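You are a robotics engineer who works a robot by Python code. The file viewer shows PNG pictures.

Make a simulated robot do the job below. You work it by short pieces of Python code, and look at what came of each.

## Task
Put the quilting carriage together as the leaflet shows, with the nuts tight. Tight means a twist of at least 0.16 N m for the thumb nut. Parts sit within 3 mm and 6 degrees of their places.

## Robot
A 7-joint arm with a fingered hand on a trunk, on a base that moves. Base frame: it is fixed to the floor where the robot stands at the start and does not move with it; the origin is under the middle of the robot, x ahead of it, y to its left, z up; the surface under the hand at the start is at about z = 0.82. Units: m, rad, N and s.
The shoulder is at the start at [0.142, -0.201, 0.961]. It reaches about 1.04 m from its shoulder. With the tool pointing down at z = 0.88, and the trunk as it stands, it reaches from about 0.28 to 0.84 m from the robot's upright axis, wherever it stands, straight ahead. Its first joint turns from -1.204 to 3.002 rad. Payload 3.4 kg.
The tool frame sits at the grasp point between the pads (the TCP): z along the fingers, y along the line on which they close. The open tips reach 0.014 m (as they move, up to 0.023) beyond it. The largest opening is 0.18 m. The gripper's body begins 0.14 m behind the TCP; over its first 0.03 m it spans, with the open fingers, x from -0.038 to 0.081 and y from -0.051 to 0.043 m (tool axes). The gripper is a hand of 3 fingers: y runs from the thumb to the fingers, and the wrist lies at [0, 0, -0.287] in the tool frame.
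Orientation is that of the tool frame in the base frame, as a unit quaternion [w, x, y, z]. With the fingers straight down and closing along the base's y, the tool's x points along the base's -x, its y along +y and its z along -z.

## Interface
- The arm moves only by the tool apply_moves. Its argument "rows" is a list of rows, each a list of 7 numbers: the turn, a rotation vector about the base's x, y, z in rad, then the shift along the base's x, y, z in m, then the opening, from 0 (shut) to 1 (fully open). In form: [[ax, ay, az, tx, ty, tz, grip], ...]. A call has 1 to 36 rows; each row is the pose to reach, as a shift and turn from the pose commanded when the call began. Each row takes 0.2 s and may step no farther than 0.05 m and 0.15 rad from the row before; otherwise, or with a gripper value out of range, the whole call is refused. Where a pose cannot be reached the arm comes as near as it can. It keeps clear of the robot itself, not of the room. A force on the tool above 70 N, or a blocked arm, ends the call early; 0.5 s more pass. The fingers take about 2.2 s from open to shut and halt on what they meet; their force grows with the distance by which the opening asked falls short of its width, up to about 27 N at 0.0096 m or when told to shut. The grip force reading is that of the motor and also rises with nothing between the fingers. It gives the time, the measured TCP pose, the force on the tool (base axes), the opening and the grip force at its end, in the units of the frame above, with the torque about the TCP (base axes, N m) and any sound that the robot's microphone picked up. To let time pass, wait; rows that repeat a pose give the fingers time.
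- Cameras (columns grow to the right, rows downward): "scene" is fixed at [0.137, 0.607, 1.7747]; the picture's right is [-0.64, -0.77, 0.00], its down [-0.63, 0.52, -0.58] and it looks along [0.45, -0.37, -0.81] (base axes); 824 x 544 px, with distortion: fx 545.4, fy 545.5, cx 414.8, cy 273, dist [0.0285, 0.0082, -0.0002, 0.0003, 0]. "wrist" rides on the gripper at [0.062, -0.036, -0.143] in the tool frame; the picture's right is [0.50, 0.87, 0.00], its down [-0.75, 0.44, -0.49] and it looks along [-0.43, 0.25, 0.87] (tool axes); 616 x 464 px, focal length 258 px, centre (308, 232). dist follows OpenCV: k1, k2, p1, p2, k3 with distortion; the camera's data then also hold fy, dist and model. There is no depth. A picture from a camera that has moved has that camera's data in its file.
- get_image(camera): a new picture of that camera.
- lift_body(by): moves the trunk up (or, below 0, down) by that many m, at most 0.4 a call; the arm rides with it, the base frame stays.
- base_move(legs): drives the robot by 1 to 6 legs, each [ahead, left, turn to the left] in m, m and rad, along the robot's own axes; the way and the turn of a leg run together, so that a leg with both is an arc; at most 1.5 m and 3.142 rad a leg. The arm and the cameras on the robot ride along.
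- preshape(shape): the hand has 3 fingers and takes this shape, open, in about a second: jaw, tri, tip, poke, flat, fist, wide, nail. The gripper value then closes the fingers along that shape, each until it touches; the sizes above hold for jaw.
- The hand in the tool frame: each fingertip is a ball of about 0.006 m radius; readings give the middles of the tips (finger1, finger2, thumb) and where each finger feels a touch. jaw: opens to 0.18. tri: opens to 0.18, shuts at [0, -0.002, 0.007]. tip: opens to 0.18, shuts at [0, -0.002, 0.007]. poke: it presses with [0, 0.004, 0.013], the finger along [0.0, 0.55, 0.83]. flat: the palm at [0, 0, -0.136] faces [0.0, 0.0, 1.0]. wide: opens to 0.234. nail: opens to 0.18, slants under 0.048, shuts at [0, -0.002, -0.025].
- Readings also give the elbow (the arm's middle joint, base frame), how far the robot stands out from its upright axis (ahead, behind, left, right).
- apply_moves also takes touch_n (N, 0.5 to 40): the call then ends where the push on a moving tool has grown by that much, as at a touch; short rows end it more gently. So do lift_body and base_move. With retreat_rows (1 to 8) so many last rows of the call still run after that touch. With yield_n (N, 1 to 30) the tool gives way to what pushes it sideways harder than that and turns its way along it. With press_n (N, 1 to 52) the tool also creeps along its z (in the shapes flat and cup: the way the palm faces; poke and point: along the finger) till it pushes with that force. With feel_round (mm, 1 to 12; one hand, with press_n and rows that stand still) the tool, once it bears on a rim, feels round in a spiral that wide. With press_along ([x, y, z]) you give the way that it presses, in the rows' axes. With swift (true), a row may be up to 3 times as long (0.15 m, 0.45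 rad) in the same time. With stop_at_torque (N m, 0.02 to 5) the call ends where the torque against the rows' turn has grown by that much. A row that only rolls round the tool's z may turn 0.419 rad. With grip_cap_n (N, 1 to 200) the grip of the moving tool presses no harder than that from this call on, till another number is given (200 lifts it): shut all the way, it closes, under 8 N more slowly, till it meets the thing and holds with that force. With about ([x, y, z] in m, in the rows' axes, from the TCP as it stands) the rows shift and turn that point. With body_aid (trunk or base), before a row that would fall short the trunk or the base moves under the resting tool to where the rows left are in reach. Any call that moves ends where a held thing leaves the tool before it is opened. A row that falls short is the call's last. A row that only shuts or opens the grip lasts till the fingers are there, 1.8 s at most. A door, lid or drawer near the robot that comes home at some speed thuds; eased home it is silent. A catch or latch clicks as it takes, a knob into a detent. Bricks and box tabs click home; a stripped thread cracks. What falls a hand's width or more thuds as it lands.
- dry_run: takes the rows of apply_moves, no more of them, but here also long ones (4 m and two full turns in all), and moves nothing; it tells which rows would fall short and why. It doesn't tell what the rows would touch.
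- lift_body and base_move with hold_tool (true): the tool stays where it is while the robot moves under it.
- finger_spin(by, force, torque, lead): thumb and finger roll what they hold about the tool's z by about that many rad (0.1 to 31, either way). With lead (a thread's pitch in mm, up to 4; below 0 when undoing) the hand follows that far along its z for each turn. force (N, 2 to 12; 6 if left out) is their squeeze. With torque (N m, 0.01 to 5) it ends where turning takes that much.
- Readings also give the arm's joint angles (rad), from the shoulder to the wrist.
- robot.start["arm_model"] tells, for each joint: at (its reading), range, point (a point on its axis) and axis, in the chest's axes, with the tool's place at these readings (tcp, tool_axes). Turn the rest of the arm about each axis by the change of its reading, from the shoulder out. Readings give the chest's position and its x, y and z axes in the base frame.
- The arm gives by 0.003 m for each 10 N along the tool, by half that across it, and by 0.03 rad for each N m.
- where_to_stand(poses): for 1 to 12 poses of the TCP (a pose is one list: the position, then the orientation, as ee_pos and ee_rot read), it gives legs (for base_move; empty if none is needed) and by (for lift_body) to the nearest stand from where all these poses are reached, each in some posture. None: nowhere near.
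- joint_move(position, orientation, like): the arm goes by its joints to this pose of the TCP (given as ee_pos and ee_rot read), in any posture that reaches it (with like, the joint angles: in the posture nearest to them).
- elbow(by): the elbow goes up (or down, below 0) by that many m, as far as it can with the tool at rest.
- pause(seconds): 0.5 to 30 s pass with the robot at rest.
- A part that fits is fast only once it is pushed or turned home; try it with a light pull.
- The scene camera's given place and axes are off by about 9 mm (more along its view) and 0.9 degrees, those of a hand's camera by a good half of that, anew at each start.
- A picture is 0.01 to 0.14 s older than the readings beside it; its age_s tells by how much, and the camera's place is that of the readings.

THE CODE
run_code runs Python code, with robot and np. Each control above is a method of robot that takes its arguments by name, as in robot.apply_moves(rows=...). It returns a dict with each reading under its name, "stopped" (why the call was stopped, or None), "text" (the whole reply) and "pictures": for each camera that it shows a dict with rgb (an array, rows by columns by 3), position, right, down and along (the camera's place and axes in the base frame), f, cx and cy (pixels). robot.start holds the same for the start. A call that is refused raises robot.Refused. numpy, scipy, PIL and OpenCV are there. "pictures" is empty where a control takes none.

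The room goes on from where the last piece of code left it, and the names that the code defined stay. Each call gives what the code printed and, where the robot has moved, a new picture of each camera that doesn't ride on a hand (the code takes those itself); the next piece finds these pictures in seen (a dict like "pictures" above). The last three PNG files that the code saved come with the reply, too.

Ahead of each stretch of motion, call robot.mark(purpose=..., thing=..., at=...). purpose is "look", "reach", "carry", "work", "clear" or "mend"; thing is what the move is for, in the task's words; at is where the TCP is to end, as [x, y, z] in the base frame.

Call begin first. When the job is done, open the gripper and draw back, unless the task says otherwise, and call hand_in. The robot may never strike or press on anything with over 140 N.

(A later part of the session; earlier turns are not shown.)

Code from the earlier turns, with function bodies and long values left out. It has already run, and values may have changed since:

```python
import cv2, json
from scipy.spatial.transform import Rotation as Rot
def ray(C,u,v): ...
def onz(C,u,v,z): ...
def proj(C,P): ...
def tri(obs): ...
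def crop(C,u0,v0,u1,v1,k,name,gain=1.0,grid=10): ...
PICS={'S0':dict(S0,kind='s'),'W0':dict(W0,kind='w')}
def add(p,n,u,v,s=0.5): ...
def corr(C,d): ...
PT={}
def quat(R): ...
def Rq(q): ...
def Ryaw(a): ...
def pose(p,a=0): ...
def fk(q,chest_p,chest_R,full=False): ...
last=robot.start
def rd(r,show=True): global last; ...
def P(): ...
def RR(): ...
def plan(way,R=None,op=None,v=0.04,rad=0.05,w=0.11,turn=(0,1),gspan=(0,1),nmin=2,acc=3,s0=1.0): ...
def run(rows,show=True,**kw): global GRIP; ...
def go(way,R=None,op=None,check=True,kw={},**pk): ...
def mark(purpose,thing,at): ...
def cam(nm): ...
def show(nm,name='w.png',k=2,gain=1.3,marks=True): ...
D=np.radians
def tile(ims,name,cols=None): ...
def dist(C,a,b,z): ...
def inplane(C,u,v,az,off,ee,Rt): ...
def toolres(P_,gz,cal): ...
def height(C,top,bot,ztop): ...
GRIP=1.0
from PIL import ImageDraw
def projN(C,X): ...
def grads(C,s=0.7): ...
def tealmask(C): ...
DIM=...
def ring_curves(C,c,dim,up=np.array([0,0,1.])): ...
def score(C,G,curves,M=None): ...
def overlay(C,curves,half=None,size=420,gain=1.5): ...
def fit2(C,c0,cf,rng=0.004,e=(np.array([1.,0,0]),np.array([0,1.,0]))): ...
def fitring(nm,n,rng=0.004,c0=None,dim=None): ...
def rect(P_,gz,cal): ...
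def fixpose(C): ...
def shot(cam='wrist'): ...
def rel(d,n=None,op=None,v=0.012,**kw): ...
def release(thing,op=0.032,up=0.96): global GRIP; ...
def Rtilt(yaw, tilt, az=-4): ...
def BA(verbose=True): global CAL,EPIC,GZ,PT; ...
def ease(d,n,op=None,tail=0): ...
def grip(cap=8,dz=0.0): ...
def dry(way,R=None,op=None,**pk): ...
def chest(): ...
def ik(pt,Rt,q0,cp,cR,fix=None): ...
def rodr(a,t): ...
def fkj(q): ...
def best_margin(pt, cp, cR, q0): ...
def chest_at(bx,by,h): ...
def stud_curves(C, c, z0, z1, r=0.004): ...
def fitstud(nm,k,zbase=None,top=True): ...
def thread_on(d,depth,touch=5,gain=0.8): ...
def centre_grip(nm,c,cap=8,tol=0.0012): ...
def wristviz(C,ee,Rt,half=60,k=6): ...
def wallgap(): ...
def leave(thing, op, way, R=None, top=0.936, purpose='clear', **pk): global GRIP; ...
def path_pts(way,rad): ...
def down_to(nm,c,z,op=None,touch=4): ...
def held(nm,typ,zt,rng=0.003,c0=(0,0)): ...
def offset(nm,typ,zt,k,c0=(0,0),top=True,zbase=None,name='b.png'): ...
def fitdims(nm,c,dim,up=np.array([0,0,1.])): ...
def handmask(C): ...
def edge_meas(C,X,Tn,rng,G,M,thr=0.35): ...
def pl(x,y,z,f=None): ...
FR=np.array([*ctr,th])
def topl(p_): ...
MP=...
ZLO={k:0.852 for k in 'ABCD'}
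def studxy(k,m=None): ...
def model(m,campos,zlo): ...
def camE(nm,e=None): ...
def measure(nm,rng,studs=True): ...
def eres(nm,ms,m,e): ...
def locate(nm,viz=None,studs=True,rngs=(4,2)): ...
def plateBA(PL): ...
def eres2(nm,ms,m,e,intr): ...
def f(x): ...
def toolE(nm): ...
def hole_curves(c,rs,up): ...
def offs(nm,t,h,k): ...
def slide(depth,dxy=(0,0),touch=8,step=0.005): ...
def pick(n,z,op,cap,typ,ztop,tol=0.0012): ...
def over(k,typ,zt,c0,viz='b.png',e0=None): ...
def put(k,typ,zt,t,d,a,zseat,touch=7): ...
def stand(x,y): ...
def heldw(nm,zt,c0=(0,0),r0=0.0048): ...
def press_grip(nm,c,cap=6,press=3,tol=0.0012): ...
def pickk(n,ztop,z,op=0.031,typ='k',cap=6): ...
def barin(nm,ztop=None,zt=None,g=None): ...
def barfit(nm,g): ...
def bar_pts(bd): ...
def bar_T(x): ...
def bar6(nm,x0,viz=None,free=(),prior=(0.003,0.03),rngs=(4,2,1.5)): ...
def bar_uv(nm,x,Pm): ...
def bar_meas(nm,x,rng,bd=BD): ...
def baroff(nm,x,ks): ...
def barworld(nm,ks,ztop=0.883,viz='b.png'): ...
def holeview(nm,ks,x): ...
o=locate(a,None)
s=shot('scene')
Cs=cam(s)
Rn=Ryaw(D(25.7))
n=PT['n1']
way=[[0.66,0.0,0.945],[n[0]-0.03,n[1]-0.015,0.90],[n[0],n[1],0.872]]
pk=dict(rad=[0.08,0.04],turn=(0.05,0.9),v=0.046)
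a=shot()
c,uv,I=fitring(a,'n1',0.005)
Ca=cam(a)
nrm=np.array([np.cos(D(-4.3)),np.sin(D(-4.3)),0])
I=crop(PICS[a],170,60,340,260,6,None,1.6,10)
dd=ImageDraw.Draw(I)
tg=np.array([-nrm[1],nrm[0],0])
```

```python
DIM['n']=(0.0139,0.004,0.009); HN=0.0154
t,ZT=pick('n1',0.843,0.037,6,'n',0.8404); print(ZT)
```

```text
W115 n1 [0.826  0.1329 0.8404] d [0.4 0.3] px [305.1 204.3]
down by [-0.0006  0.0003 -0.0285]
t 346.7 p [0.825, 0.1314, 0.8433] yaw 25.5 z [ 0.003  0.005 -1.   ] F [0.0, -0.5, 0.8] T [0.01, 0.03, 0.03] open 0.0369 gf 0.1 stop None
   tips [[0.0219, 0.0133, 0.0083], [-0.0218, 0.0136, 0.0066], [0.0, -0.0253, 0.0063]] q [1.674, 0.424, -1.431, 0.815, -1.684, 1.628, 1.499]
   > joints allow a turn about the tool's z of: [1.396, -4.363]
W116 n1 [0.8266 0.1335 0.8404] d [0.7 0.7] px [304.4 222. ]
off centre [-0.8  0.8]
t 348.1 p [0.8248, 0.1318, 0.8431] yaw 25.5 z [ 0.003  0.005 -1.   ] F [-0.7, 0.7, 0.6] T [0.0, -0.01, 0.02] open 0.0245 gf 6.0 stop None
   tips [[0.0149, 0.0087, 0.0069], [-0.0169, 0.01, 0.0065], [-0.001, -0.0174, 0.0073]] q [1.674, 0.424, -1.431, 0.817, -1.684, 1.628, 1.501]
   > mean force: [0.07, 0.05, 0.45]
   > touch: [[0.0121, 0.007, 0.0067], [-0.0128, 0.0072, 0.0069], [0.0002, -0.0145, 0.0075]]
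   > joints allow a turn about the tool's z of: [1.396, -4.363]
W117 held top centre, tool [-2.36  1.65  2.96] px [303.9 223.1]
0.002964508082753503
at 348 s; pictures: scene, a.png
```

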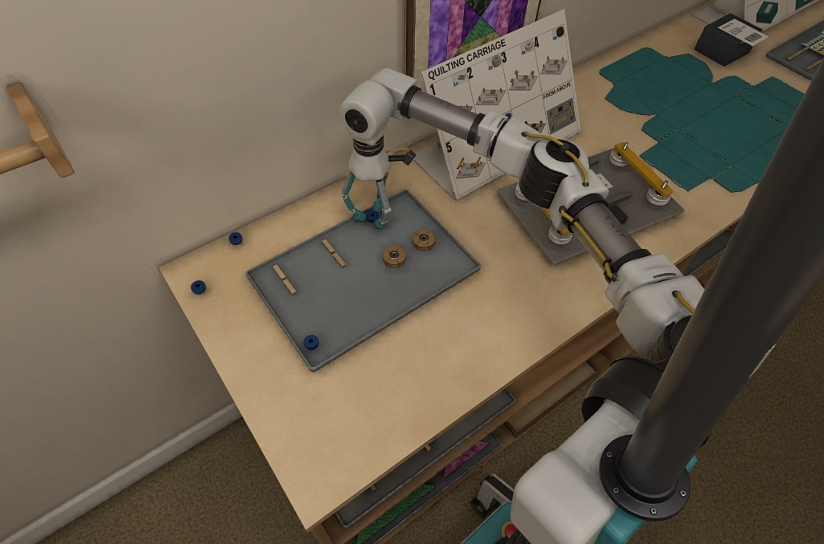

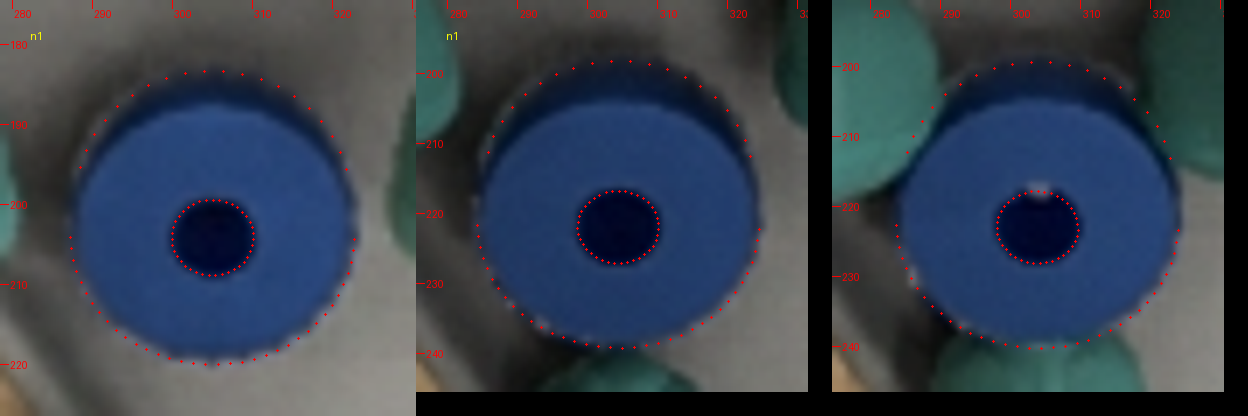

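```python
k='C'; S=studxy(k); RT=Ryaw(D(20)); T=S-(RT@t)[:2]
p=P(); way=[p+[-0.002,0,0.045],[0.68,0.0,0.955],[T[0]+0.02,T[1]+0.07,0.952],[T[0],T[1],0.938]]
pk=dict(rad=[0.025,0.1,0.04],turn=(0.1,0.9),v=0.044)
print(dry(way,RT,**pk))
mark('carry','thumb nut',[T[0],T[1],0.92])
go(way,RT,**pk)
def overn(k,zt,c0,viz='b.png',e0=None):
    a=shot(); PICS[a]['hold']=28
    if e0 is not None: PICS[a]['e']=np.array(e0)
    o=locate(a,viz,studs=False); print(np.round(o[0]*1000,1),o[1:])
    t,I=held(a,'n',zt,c0=c0[:2]); I.save('c.png'); return a,t,offs(a,t,HN,k)
a,t,d=overn(k,ZT,t)
```

```text
(18, 'every row is in reach')
t 352.3 p [0.5772, -0.4442, 0.9374] yaw 19.9 z [-0.001 -0.004 -1.   ] F [0.4, -0.1, -0.1] T [0.01, -0.01, 0.02] open 0.0229 gf 6.1 stop None
   tips [[0.0146, 0.0073, 0.0072], [-0.0159, 0.0091, 0.0071], [-0.0001, -0.0189, 0.0075]] q [1.834, 1.276, -1.342, 0.672, -1.834, 1.808, 0.581]
   > touch: [[0.0128, 0.006, 0.0064], [-0.0134, 0.0074, 0.0064], [-0.0008, -0.0138, 0.0084]]
   > joints allow a turn about the tool's z of: [2.443, -3.491]
[ 0.2  1.5  1.4  6.7 10.3  1.8] (197, 0.09111804663489467, {'ef': 37, 'en': 88, 'el': 20, 'l0': 4, 'l1': 40, 'l2': 8})
W118 held top centre, tool [-2.56  0.87  2.96] px [302.8 222.8]
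W118 stud C offset mm [ -0.71   0.5  -16.54] tool z [-0.015  -0.0032 -0.9999]
at 352 s; pictures: scene, b.png, c.png
```

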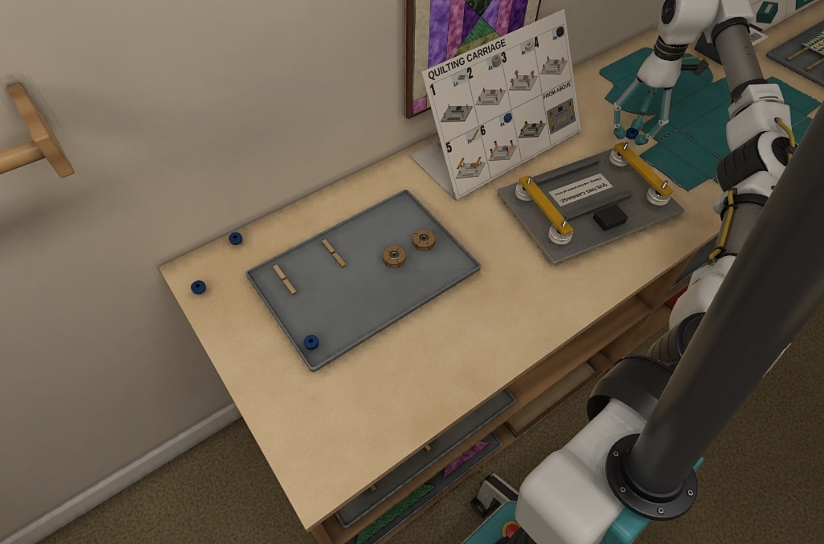

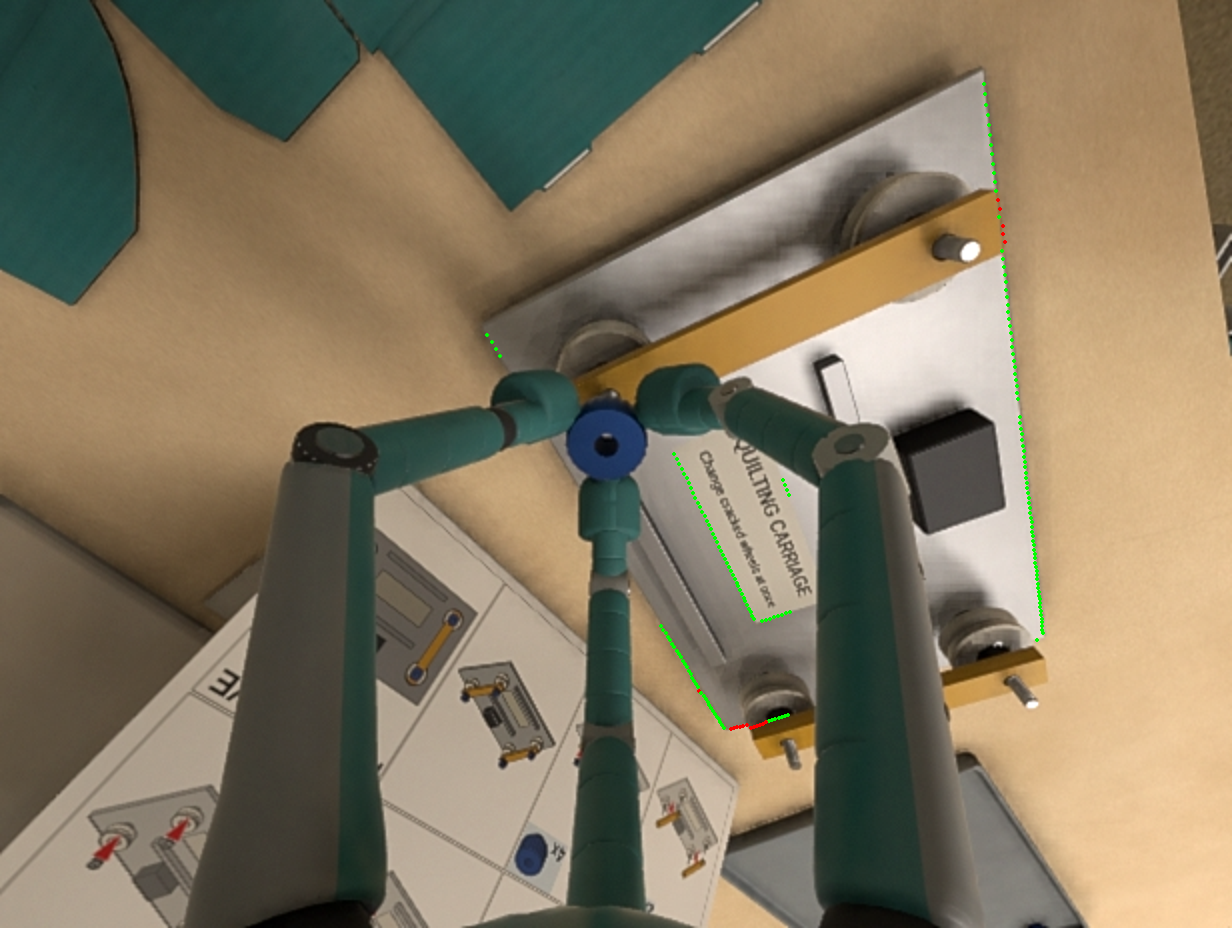

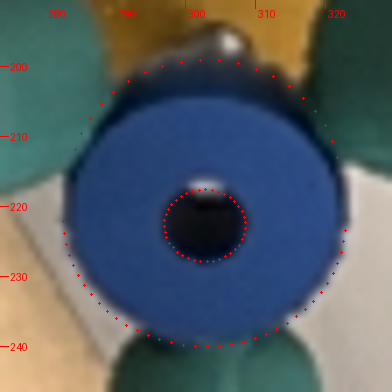

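```python
NUTS={}
def barmask(C):
    M=np.zeros((464,616),np.uint8)
    for ks in('AB','CD'):
        c=(studxy(ks[0])+studxy(ks[1]))/2; v=studxy(ks[0])-studxy(ks[1]); v/=np.linalg.norm(v); w=np.array([-v[1],v[0]])
        X=np.array([[*(c+v*i*0.09+w*j*0.012),z] for i in(-1,1) for j in(-1,1) for z in(0.877,0.885)])
        sets=[X]
        tt=np.linspace(0,2*np.pi,16)
        for k in ks:
            sets.append(np.array([[*(studxy(k)+0.0245*np.array([np.cos(q),np.sin(q)])),z] for q in tt for z in(0.847,0.868)]))
            if k in NUTS: sets.append(np.array([[*(studxy(k)+0.014*np.array([np.cos(q),np.sin(q)])),z] for q in tt for z in(0.885,0.902)]))
        for X in sets:
            if np.all((X-C['position'])@C['along']>0.02): cv2.fillConvexPoly(M,cv2.convexHull(np.round(projN(C,X)).astype(np.int32)),1)
    return cv2.dilate(M,np.ones((9,9),np.uint8))
def measure(nm,rng,studs=True):
    C=camE(nm); P0=PICS[nm]
    if 'G' not in P0: P0['G']=grads(P0,0.8)
    M=handmask(P0); M2=M|barmask(C); P0.setdefault('zlo',dict(ZLO)); mod=model(MP,C['position'],P0['zlo']); ms={}
    FR[:]=MP['cx'],MP['cy'],MP['th']; cpl=topl(C['position'])
    for k,(X,Tn) in mod.items():
        if (k=='er' and cpl[1]<MP['er']) or (k=='el' and cpl[1]>MP['el']) or (k=='en' and cpl[0]<MP['en']) or (k=='ef' and cpl[0]>MP['ef']): continue
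        st=k[0] in 'ABCD'
        if st and (k[0] in NUTS or np.linalg.norm(X[0]-C['position'])>0.42): continue
        uv,n,ok=edge_meas(C,X,Tn,rng if not st else min(rng,2),P0['G'],M if st else M2,0.12)
        if ok.sum()>2: ms[k]=(uv[ok],n[ok],ok)
    return ms
def studview(nm,name='a.png'):
    ims=[]; tt=np.linspace(0,2*np.pi,24)
    for k in 'ABCD':
        X=np.r_[studxy(k),MP['zt']]; Ce=camE(nm)
        if (X-Ce['position'])@Ce['along']<0.03: continue
        u=proj(Ce,X); u0,v0=int(u[0])-14,int(u[1])-14
        if u0<0 or v0<0 or u0>587 or v0>435: continue
        I=crop(PICS[nm],u0,v0,u0+28,v0+28,12,None,1.2,5); dd=ImageDraw.Draw(I); dd.text((30,30),k,fill=(255,255,0))
        for q in projN(Ce,X+MP['rt']*np.c_[np.cos(tt),np.sin(tt),0*tt]):
            x_,y_=(q-[u0,v0]+0.5)*12; dd.ellipse([x_-1,y_-1,x_+1,y_+1],fill=(0,255,0))
        ims.append(I)
    tile(ims,name)
studview(a,'c.png')
PICS[a]['e']=np.zeros(6); o=locate(a,'b.png',rngs=(4,2,2)); print(np.round(o[0]*1000,1),o[1:]); d=offs(a,t,HN,'C'); studview(a)
```

```text
[ 1.3  0.  -0.   3.2  5.5 -0.3] (189, 0.1206327018546968, {'ef': 38, 'en': 76, 'l0': 4, 'l1': 40, 'l2': 7})
W118 stud C offset mm [  0.32   1.45 -17.35] tool z [-0.0087 -0.0038 -1.    ]
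at 352 s; pictures: c.png, b.png, a.png
```

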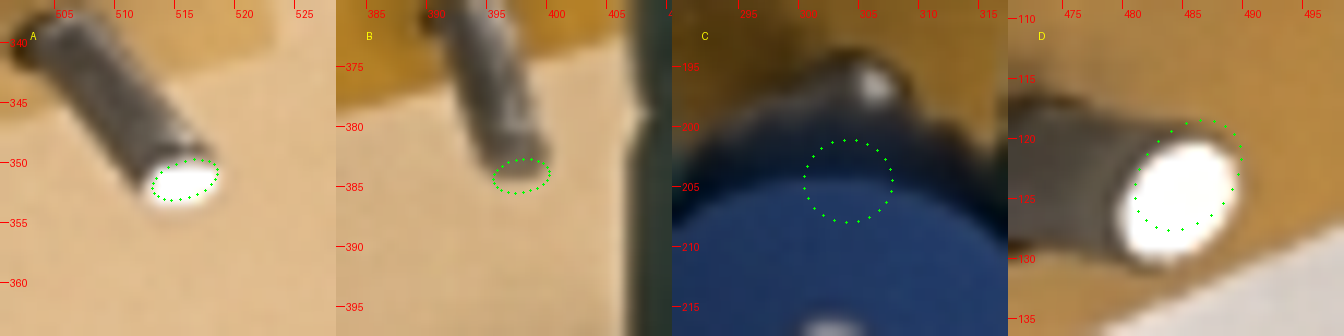

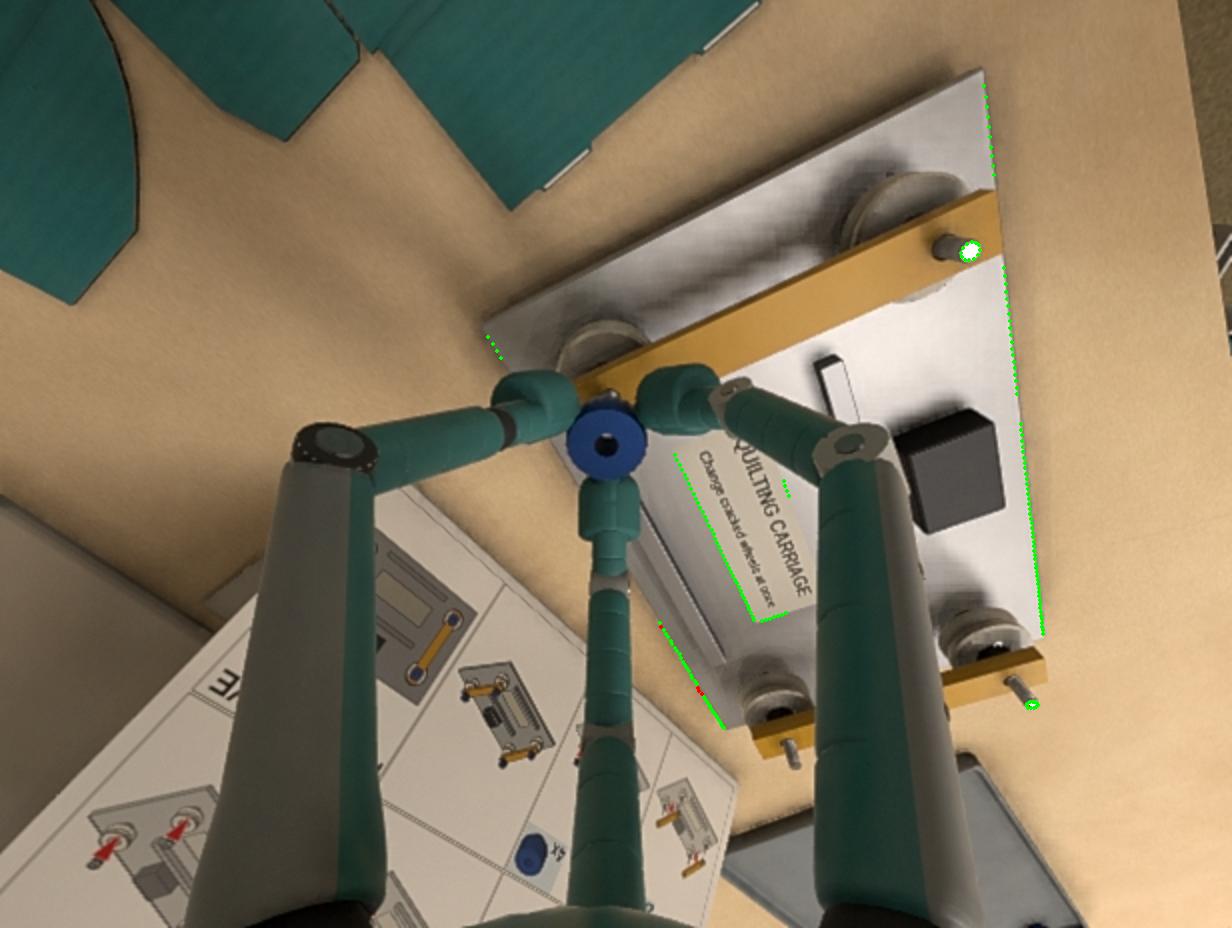

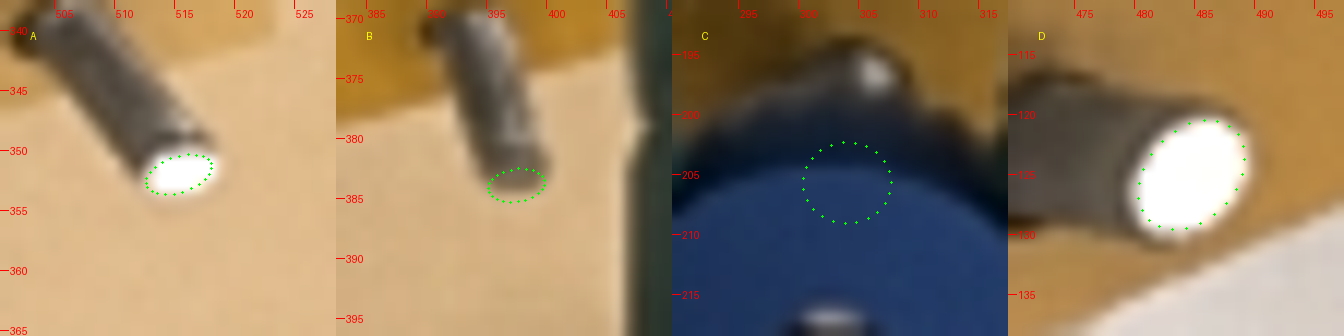

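```python
def overn(k,zt,c0,viz=None,e0=None):
    a=shot(); PICS[a]['hold']=28
    if e0 is not None: PICS[a]['e']=np.array(e0)
    o=locate(a,viz,rngs=(4,2,2)); print(np.round(o[0]*1000,1),o[1:])
    t,I=held(a,'n',zt,c0=c0[:2]); I.save('c.png'); studview(a); return a,t,offs(a,t,HN,k)
run(ease([d[0]*0.8,d[1]*0.8,d[2]+0.004],2))
a,t,d=overn(k,ZT,t,e0=PICS[a]['e'])
```

```text
t 353.8 p [0.5775, -0.44, 0.9248] yaw 19.9 z [-0.004 -0.003 -1.   ] F [0.5, 0.7, -0.3] T [-0.01, -0.01, 0.02] open 0.0253 gf 6.5 stop None
   tips [[0.0146, 0.0073, 0.0072], [-0.0165, 0.009, 0.0075], [-0.0001, -0.0175, 0.0064]] q [1.798, 1.288, -1.34, 0.7, -1.81, 1.784, 0.6]
   > touch: [[0.0121, 0.0062, 0.0073], [-0.0142, 0.007, 0.0072], [0.0001, -0.0143, 0.0066]]
   > joints allow a turn about the tool's z of: [2.443, -3.491]
[ 0.1  1.2 -0.2  4.3  3.7 -2.2] (195, 0.1241728475804214, {'ef': 42, 'en': 80, 'l1': 40, 'l2': 6, 'l3': 3})
W119 held top centre, tool [-2.75  0.89  2.96] px [302.7 223. ]
W119 stud C offset mm [-0.13  0.08 -4.2 ] tool z [-0.009  -0.0071 -0.9999]
at 354 s; pictures: scene, c.png, a.png
```

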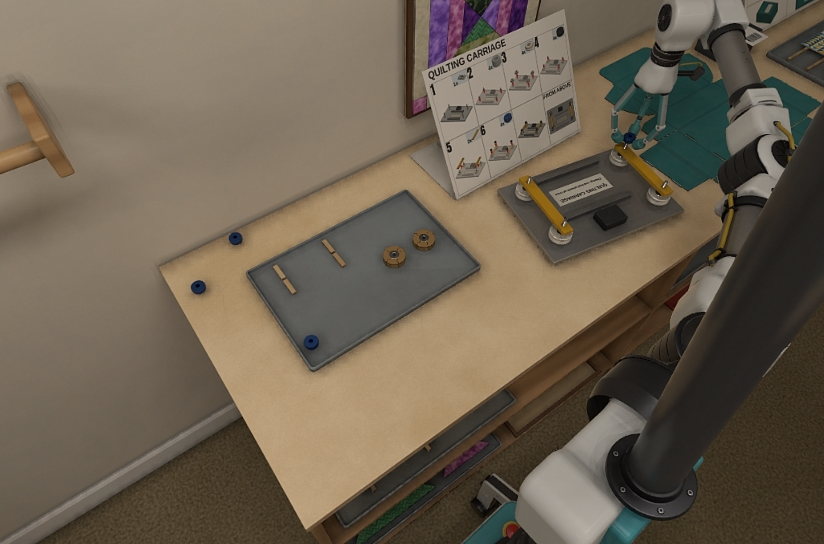

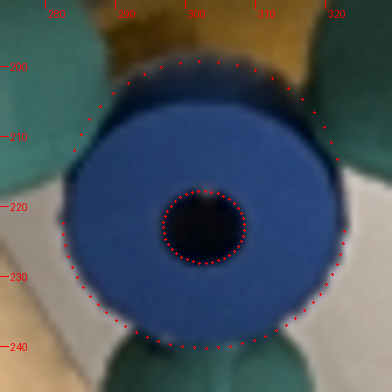

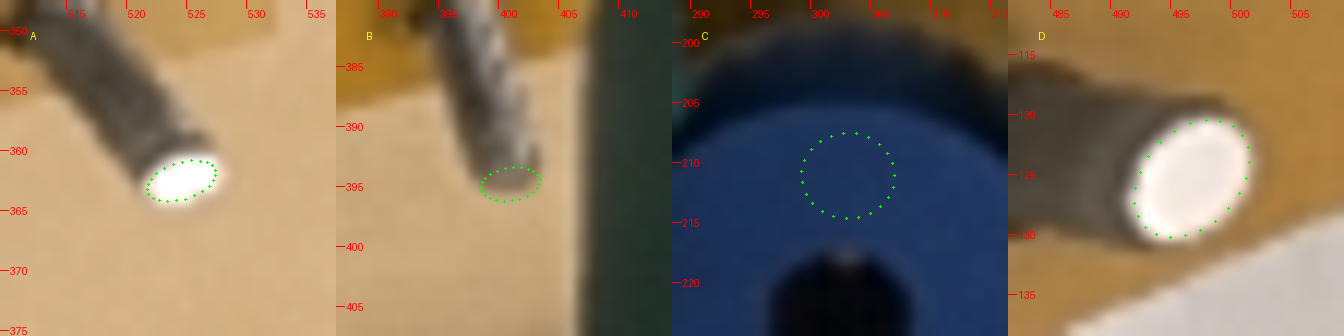

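```python
r=run([[0,0,0,0,0,float(z),GRIP] for z in -np.arange(0.002,0.0205,0.002)],touch_n=3)
a,t,d=overn(k,ZT,t,e0=PICS[a]['e']); print(r['text'])
```

```text
t 356.1 p [0.577, -0.4411, 0.9112] yaw 19.9 z [-0.003 -0.005 -1.   ] F [2.2, 0.3, -1.4] T [0.0, 0.02, 0.0] open 0.0255 gf 5.9 stop stopped in row 9: the force on the tool changed by as much as was asked; the commanded pose now lies on the row's line, as far along as the tool got
   tips [[0.0146, 0.0073, 0.0072], [-0.0165, 0.009, 0.0075], [0.0006, -0.0188, 0.0071]] q [1.761, 1.299, -1.339, 0.714, -1.787, 1.758, 0.609]
   > touch: [[0.0119, 0.0054, 0.0071], [-0.0132, 0.0058, 0.0068], [-0.001, -0.0152, 0.0068]]
   > joints allow a turn about the tool's z of: [2.443, -3.491]
   > stopped in row 9: the force on the tool changed by as much as was asked; the commanded pose now lies on the row's line, as far along as the tool got
[-0.3  1.5 -0.8  3.5  5.  -1.4] (193, 0.1241865025332073, {'ef': 43, 'en': 80, 'l1': 40, 'l2': 4, 'l3': 6})
W120 held top centre, tool [-2.28  0.1   2.96] px [302. 222.]
W120 stud C offset mm [-0.42  0.07  9.87] tool z [-0.0088 -0.0063 -0.9999]
t: 356.1
ee_pos: [0.577, -0.4411, 0.9112]
ee_rot: [-0.002, -0.173, 0.985, -0.002]
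force: [2.2, 0.3, -1.4]
wrist_torque: [0.0, 0.02, 0.0]
opening: 0.0255
grip_force: 5.9
shape: tip
fingertips: [[0.0146, 0.0073, 0.0072], [-0.0165, 0.009, 0.0075], [0.0006, -0.0188, 0.0071]]
touch: [[0.0119, 0.0054, 0.0071], [-0.0132, 0.0058, 0.0068], [-0.001, -0.0152, 0.0068]]
joint angles: [1.761, 1.299, -1.339, 0.714, -1.787, 1.758, 0.609]
elbow: [0.2672, -0.259, 1.1456]
joints allow a turn about the tool's z of: [2.443, -3.491]
trunk travel left (down, up): [-0.238, 0.304]
robot x, y, heading: [0.0799, 0.3057, -0.004]
stands out: [0.557, 0.269, 0.245, 0.848]
chest position: [0.124, 0.2964, 1.1317]
chest axes: [[0.9899, -0.0075, -0.1413], [0.0086, 0.9999, 0.0076], [0.1413, -0.0087, 0.9899]]
stopped in row 9: the force on the tool changed by as much as was asked; the commanded pose now lies on the row's line, as far along as the tool got
at 356 s; pictures: scene, c.png, a.png
```

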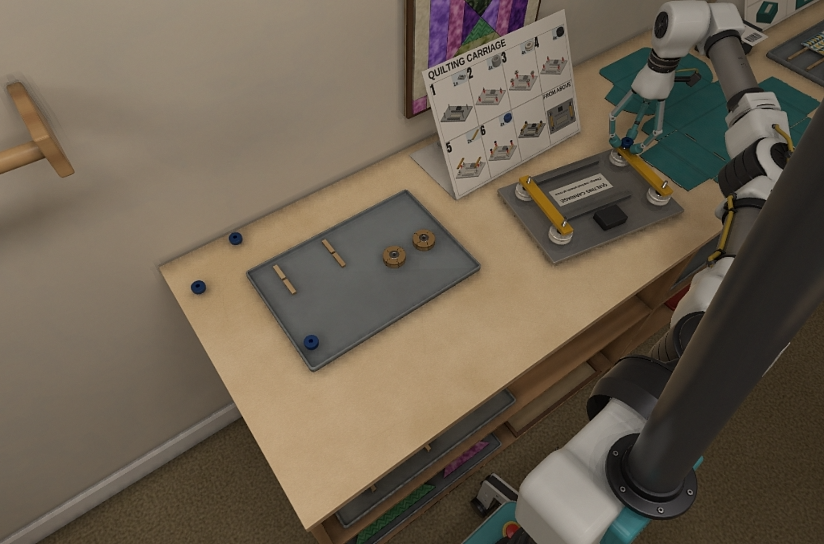

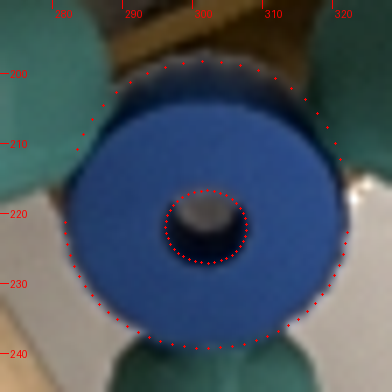

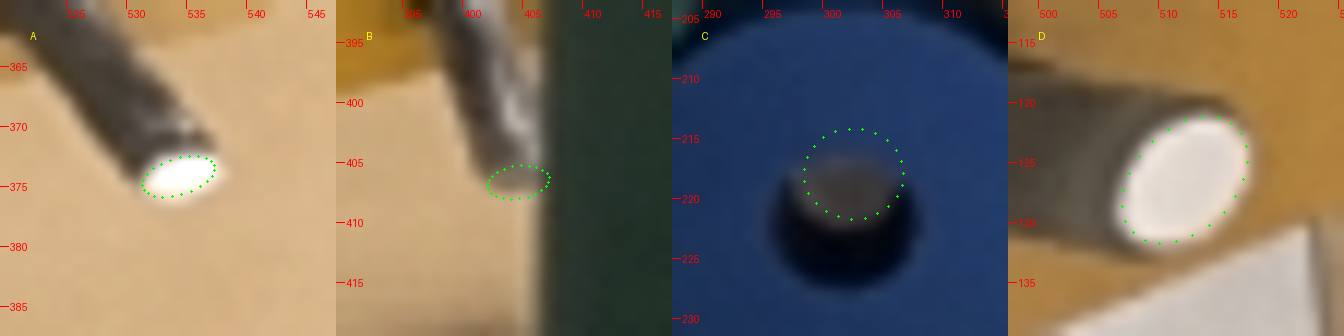

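```python
mark('work','thumb nut',P()-[0,0,0.007])
def nutz(nm,k,z0,viz='c.png'):
    C=camE(nm); best=[]
    ee,Rt=toolE(nm); S=studxy(k)
    # the nut is on the stud's axis: fit its top centre, scanning the height
    c=fit2(C,np.r_[S,z0],lambda c:ring_curves(C,c,DIM['n']),0.004)
    v=c-C['position']; s_=((S-C['position'][:2])@v[:2])/(v[:2]@v[:2]); q=C['position']+v*s_
    overlay(C,ring_curves(C,c,DIM['n'])).save(viz)
    print(nm,'nut top on axis z %.4f'%q[2],'miss mm',np.round((q[:2]-S)*1000,2),'in tool',np.round(Rt.T@(q-ee)*1000,1),'ee',ee); return q
z0=nutz(a,'C',0.908)[2]
r=rd(robot.finger_spin(by=12.6,torque=0.22,lead=1.25)); print(r['text'])
a=shot(); PICS[a]['hold']=28; o=locate(a,None,rngs=(4,2,2)); print(np.round(o[0]*1000,1),o[1:])
z1=nutz(a,'C',z0-0.0025)[2]; studview(a); show(a,'w.png',marks=False)
```

```text
W120 nut top on axis z 0.9086 miss mm [ 0.26 -0.23] in tool [-1.9 -0.   2.2] ee [ 0.5779 -0.4406  0.9109]
t 405.2 p [0.5801, -0.4428, 0.9059] yaw 17.6 z [ 0.004 -0.001 -1.   ] F [0.4, 0.4, 0.0] T [-0.02, 0.03, 0.01] open 0.0342 gf 0.0 stop None
   tips [[0.0211, 0.0125, 0.0074], [-0.0198, 0.0119, 0.0069], [-0.0002, -0.0243, 0.0062]] q [1.545, 1.274, -0.965, 0.709, -1.953, 1.808, 0.628]
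   > mean force: [-0.15, -0.3, 0.0]
   > fingers rolled: 12.601
   > strokes: 6
t: 405.2
ee_pos: [0.5801, -0.4428, 0.9059]
ee_rot: [0.002, -0.153, 0.988, -0.001]
force: [0.4, 0.4, 0.0]
mean force: [-0.15, -0.3, 0.0]
wrist_torque: [-0.02, 0.03, 0.01]
opening: 0.0342
grip_force: 0.0
shape: tip
fingertips: [[0.0211, 0.0125, 0.0074], [-0.0198, 0.0119, 0.0069], [-0.0002, -0.0243, 0.0062]]
joint angles: [1.545, 1.274, -0.965, 0.709, -1.953, 1.808, 0.628]
elbow: [0.276, -0.2552, 1.1276]
trunk travel left (down, up): [-0.238, 0.304]
robot x, y, heading: [0.0799, 0.3057, -0.004]
stands out: [0.561, 0.269, 0.245, 0.851]
chest position: [0.1236, 0.2968, 1.1317]
chest axes: [[0.99, -0.0076, -0.1409], [0.0087, 0.9999, 0.0072], [0.1408, -0.0084, 0.99]]
fingers rolled: 12.601
strokes: 6
[-0.3  0.6 -1.3  3.6  4.7  0.2] (195, 0.12043474868150324, {'ef': 47, 'en': 79, 'l1': 40, 'l3': 9})
W121 nut top on axis z 0.9052 miss mm [ 0.31 -0.3 ] in tool [-0.9  1.4  1.5] ee [ 0.5793 -0.4416  0.9067]
at 405 s; pictures: scene, c.png, a.png, w.png
```

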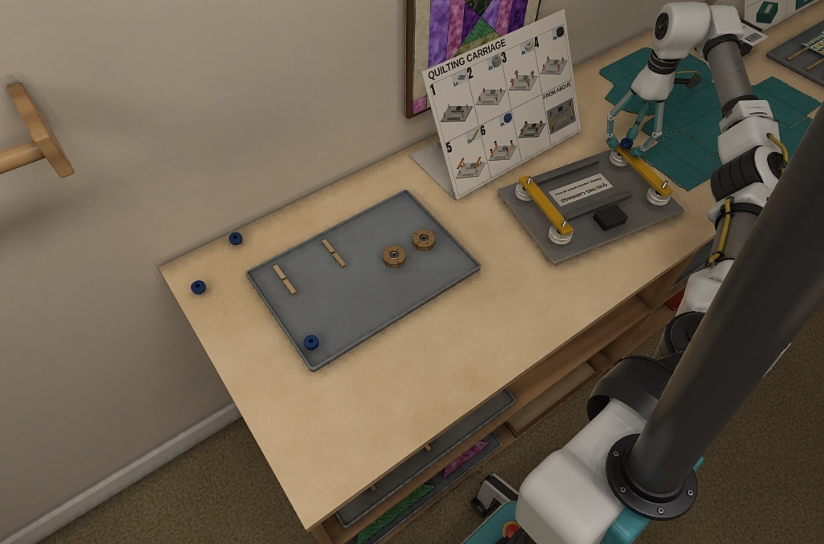

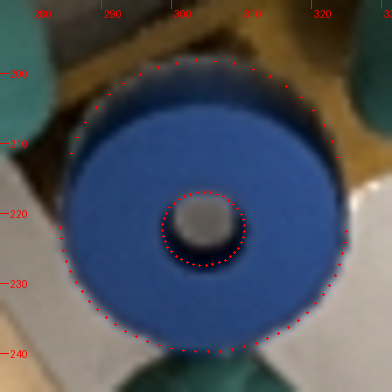

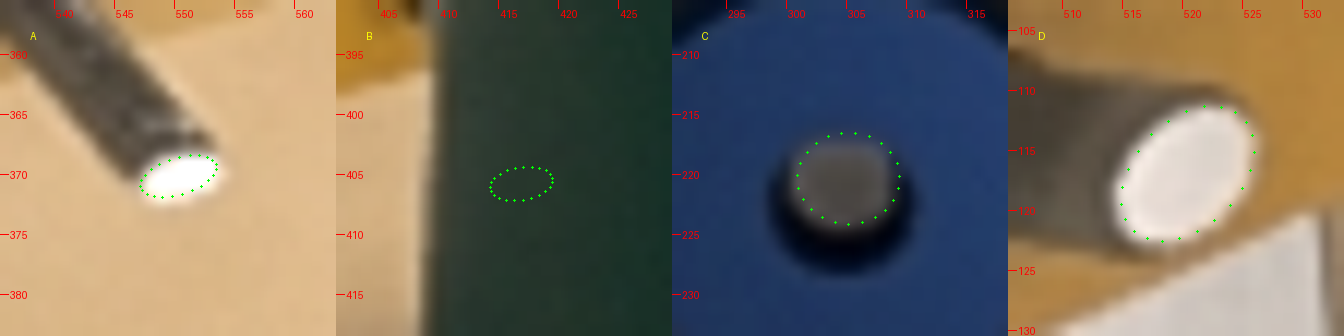

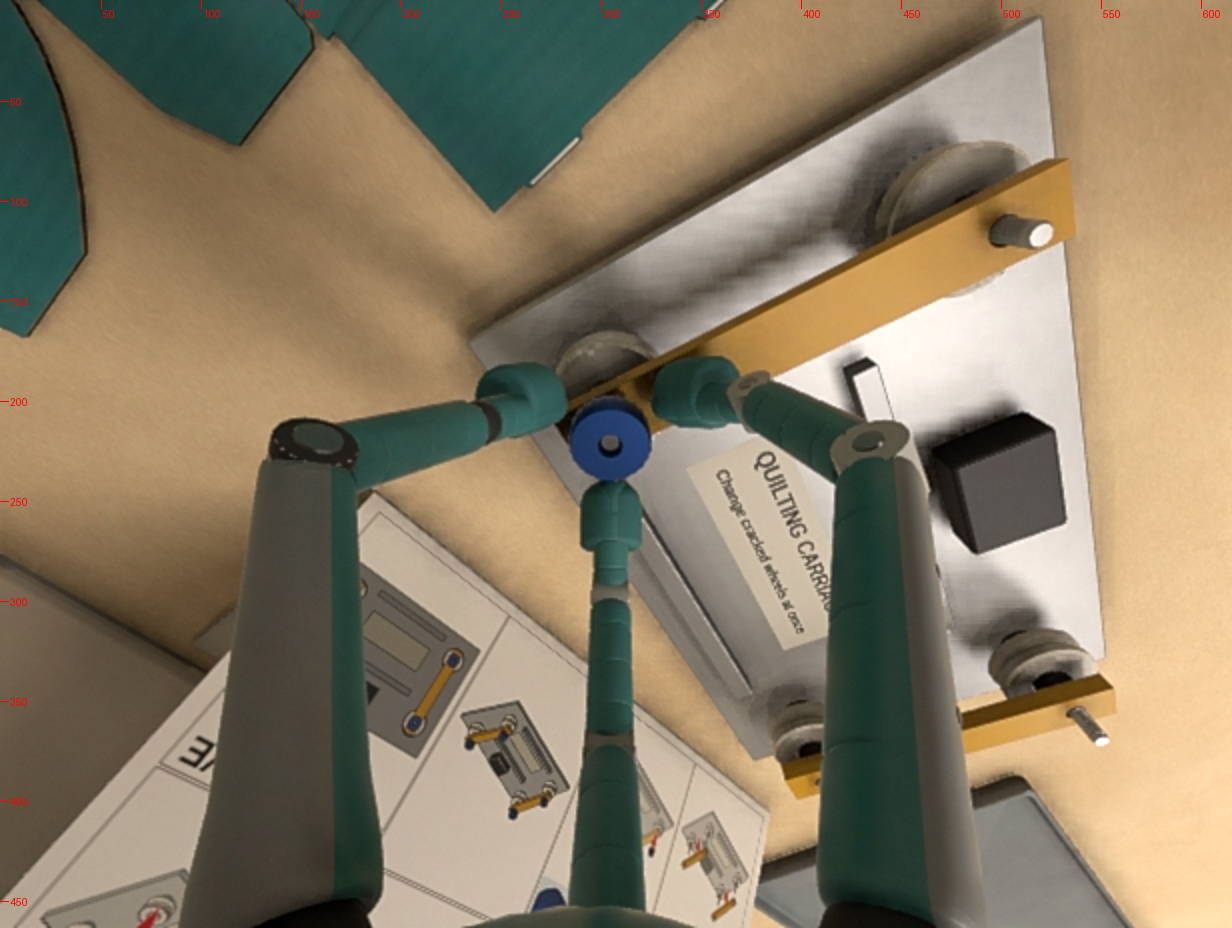

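```python
r=rd(robot.finger_spin(by=31,torque=0.24,lead=1.25)); print(r['text'])
a=shot(); PICS[a]['hold']=28; o=locate(a,None,rngs=(4,2,2)); print(np.round(o[0]*1000,1),o[1:])
z2=nutz(a,'C',0.9005)[2]; studview(a); show(a,'w.png',marks=False)
```

```text
t 463.2 p [0.5809, -0.4406, 0.9004] yaw 12.6 z [ 0.008 -0.013 -1.   ] F [1.1, -0.3, 0.3] T [-0.02, 0.03, -0.05] open 0.034 gf 0.0 stop the twist at the wrist rose to the torque asked for
   tips [[0.0208, 0.0107, 0.0067], [-0.0157, 0.014, 0.0071], [0.0009, -0.0224, 0.0062]] q [1.452, 1.276, -0.845, 0.745, -1.995, 1.812, 0.728]
   > mean force: [-0.19, 0.0, 0.41]
   > touch: [[0.0176, 0.014, 0.0142], -, -]
   > fingers rolled: 13.701
   > strokes: 7
   > stopped: the twist at the wrist rose to the torque asked for
t: 463.2
ee_pos: [0.5809, -0.4406, 0.9004]
ee_rot: [0.003, -0.11, 0.994, -0.007]
force: [1.1, -0.3, 0.3]
mean force: [-0.19, 0.0, 0.41]
wrist_torque: [-0.02, 0.03, -0.05]
opening: 0.034
grip_force: 0.0
shape: tip
fingertips: [[0.0208, 0.0107, 0.0067], [-0.0157, 0.014, 0.0071], [0.0009, -0.0224, 0.0062]]
touch: [[0.0176, 0.014, 0.0142], -, -]
joint angles: [1.452, 1.276, -0.845, 0.745, -1.995, 1.812, 0.728]
elbow: [0.2706, -0.2559, 1.1185]
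trunk travel left (down, up): [-0.238, 0.304]
robot x, y, heading: [0.0799, 0.3057, -0.004]
stands out: [0.563, 0.269, 0.245, 0.847]
chest position: [0.1235, 0.2969, 1.1318]
chest axes: [[0.99, -0.0076, -0.1408], [0.0087, 0.9999, 0.0071], [0.1407, -0.0082, 0.99]]
fingers rolled: 13.701
strokes: 7
stopped: the twist at the wrist rose to the torque asked for
[-0.1  1.1 -1.1  3.6  4.6  0.1] (193, 0.1229590057348216, {'ef': 52, 'en': 77, 'el': 4, 'l1': 30, 'l3': 7})
W122 nut top on axis z 0.9043 miss mm [ 0. -0.] in tool [ 0.   0.7 -3.4] ee [ 0.5796 -0.4404  0.9009]
at 463 s; pictures: scene, c.png, a.png, w.png
```

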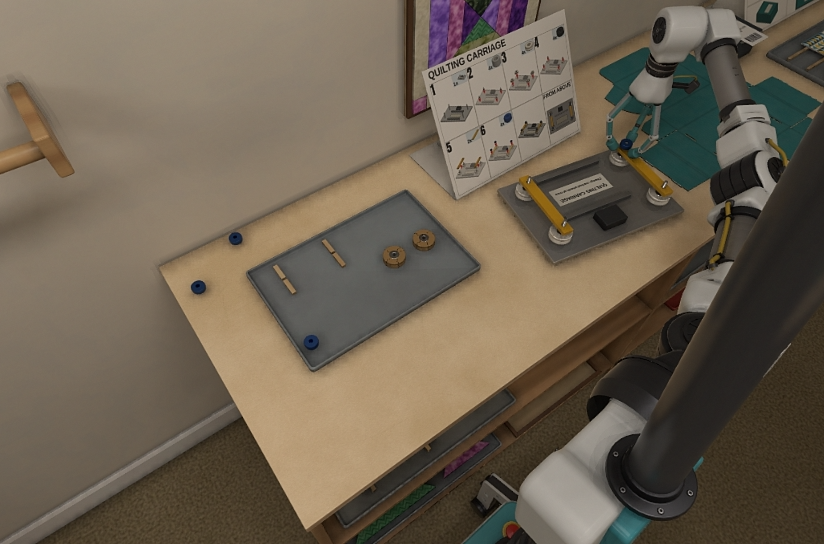

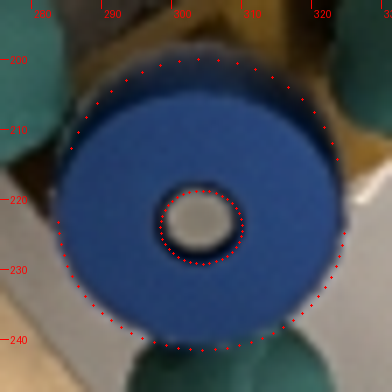

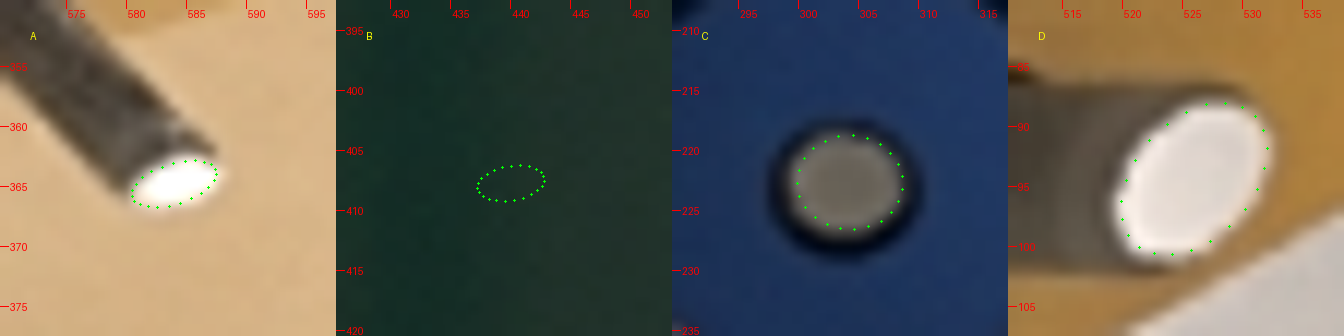

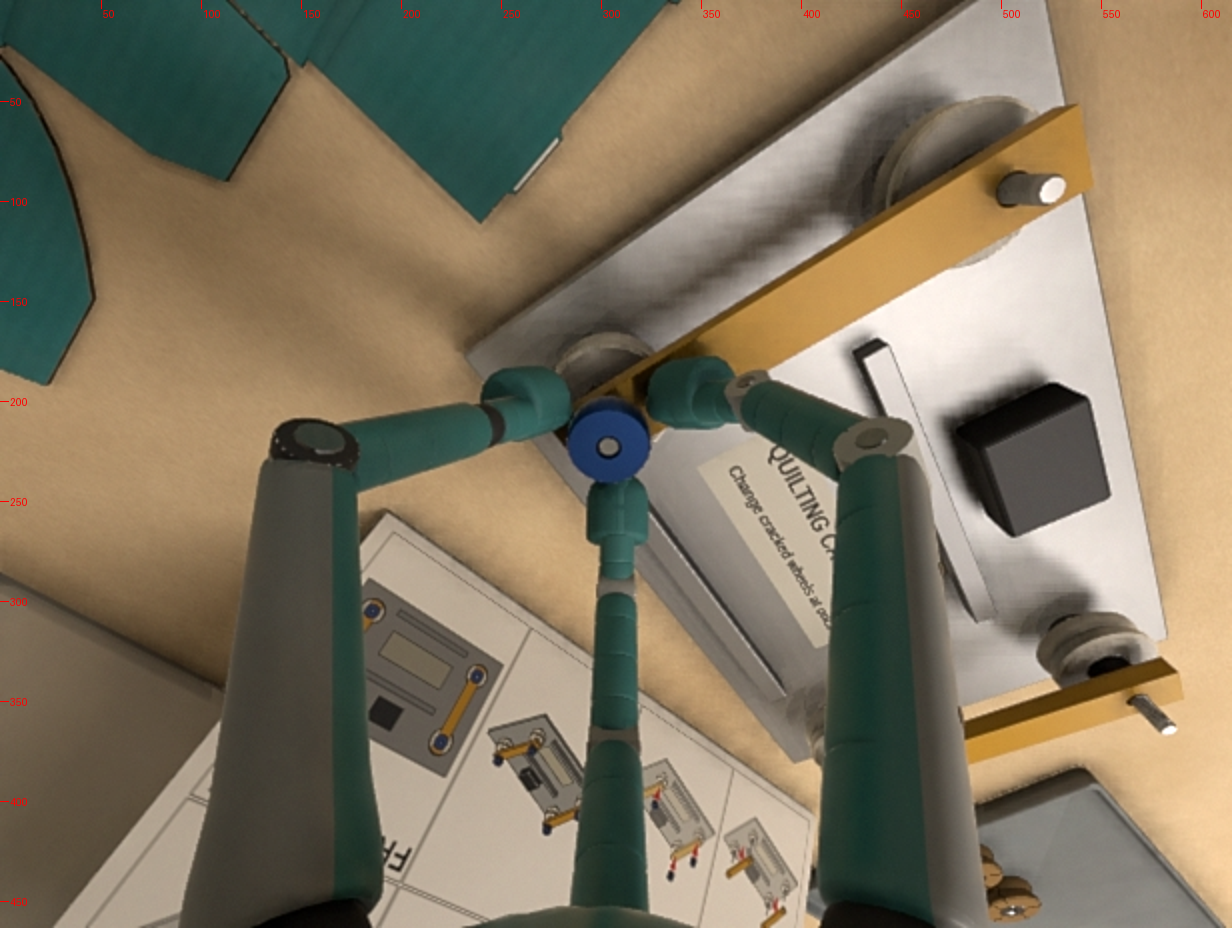

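```python
GRIP=last['opening']/0.18
rv=Rot.from_matrix(Ryaw(D(12.6))@RR().T).as_rotvec()
mark('work','thumb nut',P()+[0,0,0.003])
run([[*map(float,rv),0,0,0.004,GRIP]])
r=rd(robot.finger_spin(by=14,torque=0.24,lead=0.6)); print(r['text'])
a=shot(); PICS[a]['hold']=28; o=locate(a,None,rngs=(4,2,2)); print(np.round(o[0]*1000,1),o[1:])
z2=nutz(a,'C',0.9025)[2]; studview(a)
```

```text
t 464.0 p [0.5791, -0.4407, 0.9044] yaw 12.5 z [ 0.006  0.005 -1.   ] F [0.3, 0.3, -0.5] T [0.0, 0.03, 0.02] open 0.0337 gf 0.0 stop None
   tips [[0.0197, 0.0099, 0.0075], [-0.0184, 0.013, 0.0067], [0.0009, -0.0224, 0.0062]] q [1.475, 1.265, -0.843, 0.723, -2.005, 1.829, 0.712]
   > joints allow a turn about the tool's z of: [2.269, -3.665]
t 477.9 p [0.5803, -0.441, 0.9047] yaw -38.8 z [-0.001  0.003 -1.   ] F [-0.4, 0.3, -0.1] T [0.02, 0.01, 0.03] open 0.0352 gf 0.2 stop the twist at the wrist rose to the torque asked for
   tips [[0.0213, 0.0118, 0.0073], [-0.0199, 0.0124, 0.0065], [0.0003, -0.023, 0.007]] q [1.464, 1.251, -0.806, 0.703, -2.042, 1.841, 1.595]
   > mean force: [-0.17, 0.06, -0.01]
   > fingers rolled: 0.559
   > strokes: 2
   > stopped: the twist at the wrist rose to the torque asked for
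t: 477.9
ee_pos: [0.5803, -0.441, 0.9047]
ee_rot: [-0.001, 0.332, 0.943, 0.001]
force: [-0.4, 0.3, -0.1]
mean force: [-0.17, 0.06, -0.01]
wrist_torque: [0.02, 0.01, 0.03]
opening: 0.0352
grip_force: 0.2
shape: tip
fingertips: [[0.0213, 0.0118, 0.0073], [-0.0199, 0.0124, 0.0065], [0.0003, -0.023, 0.007]]
joint angles: [1.464, 1.251, -0.806, 0.703, -2.042, 1.841, 1.595]
elbow: [0.2793, -0.2532, 1.1175]
trunk travel left (down, up): [-0.238, 0.304]
robot x, y, heading: [0.0799, 0.3057, -0.004]
stands out: [0.581, 0.269, 0.245, 0.851]
chest position: [0.1236, 0.2968, 1.1317]
chest axes: [[0.99, -0.0076, -0.1409], [0.0087, 0.9999, 0.0072], [0.1408, -0.0083, 0.99]]
fingers rolled: 0.559
strokes: 2
stopped: the twist at the wrist rose to the torque asked for
[ 1.7 -1.8 -1.   4.3 -0.6  0.7] (192, 0.12767634015439014, {'ef': 45, 'er': 47, 'l0': 39, 'l1': 31, 'l2': 16, 'l3': 14})
W123 nut top on axis z 0.9017 miss mm [-0.07 -0.37] in tool [-0.7  0.5  2.3] ee [ 0.5785 -0.44    0.904 ]
at 478 s; pictures: scene, c.png, a.png
```

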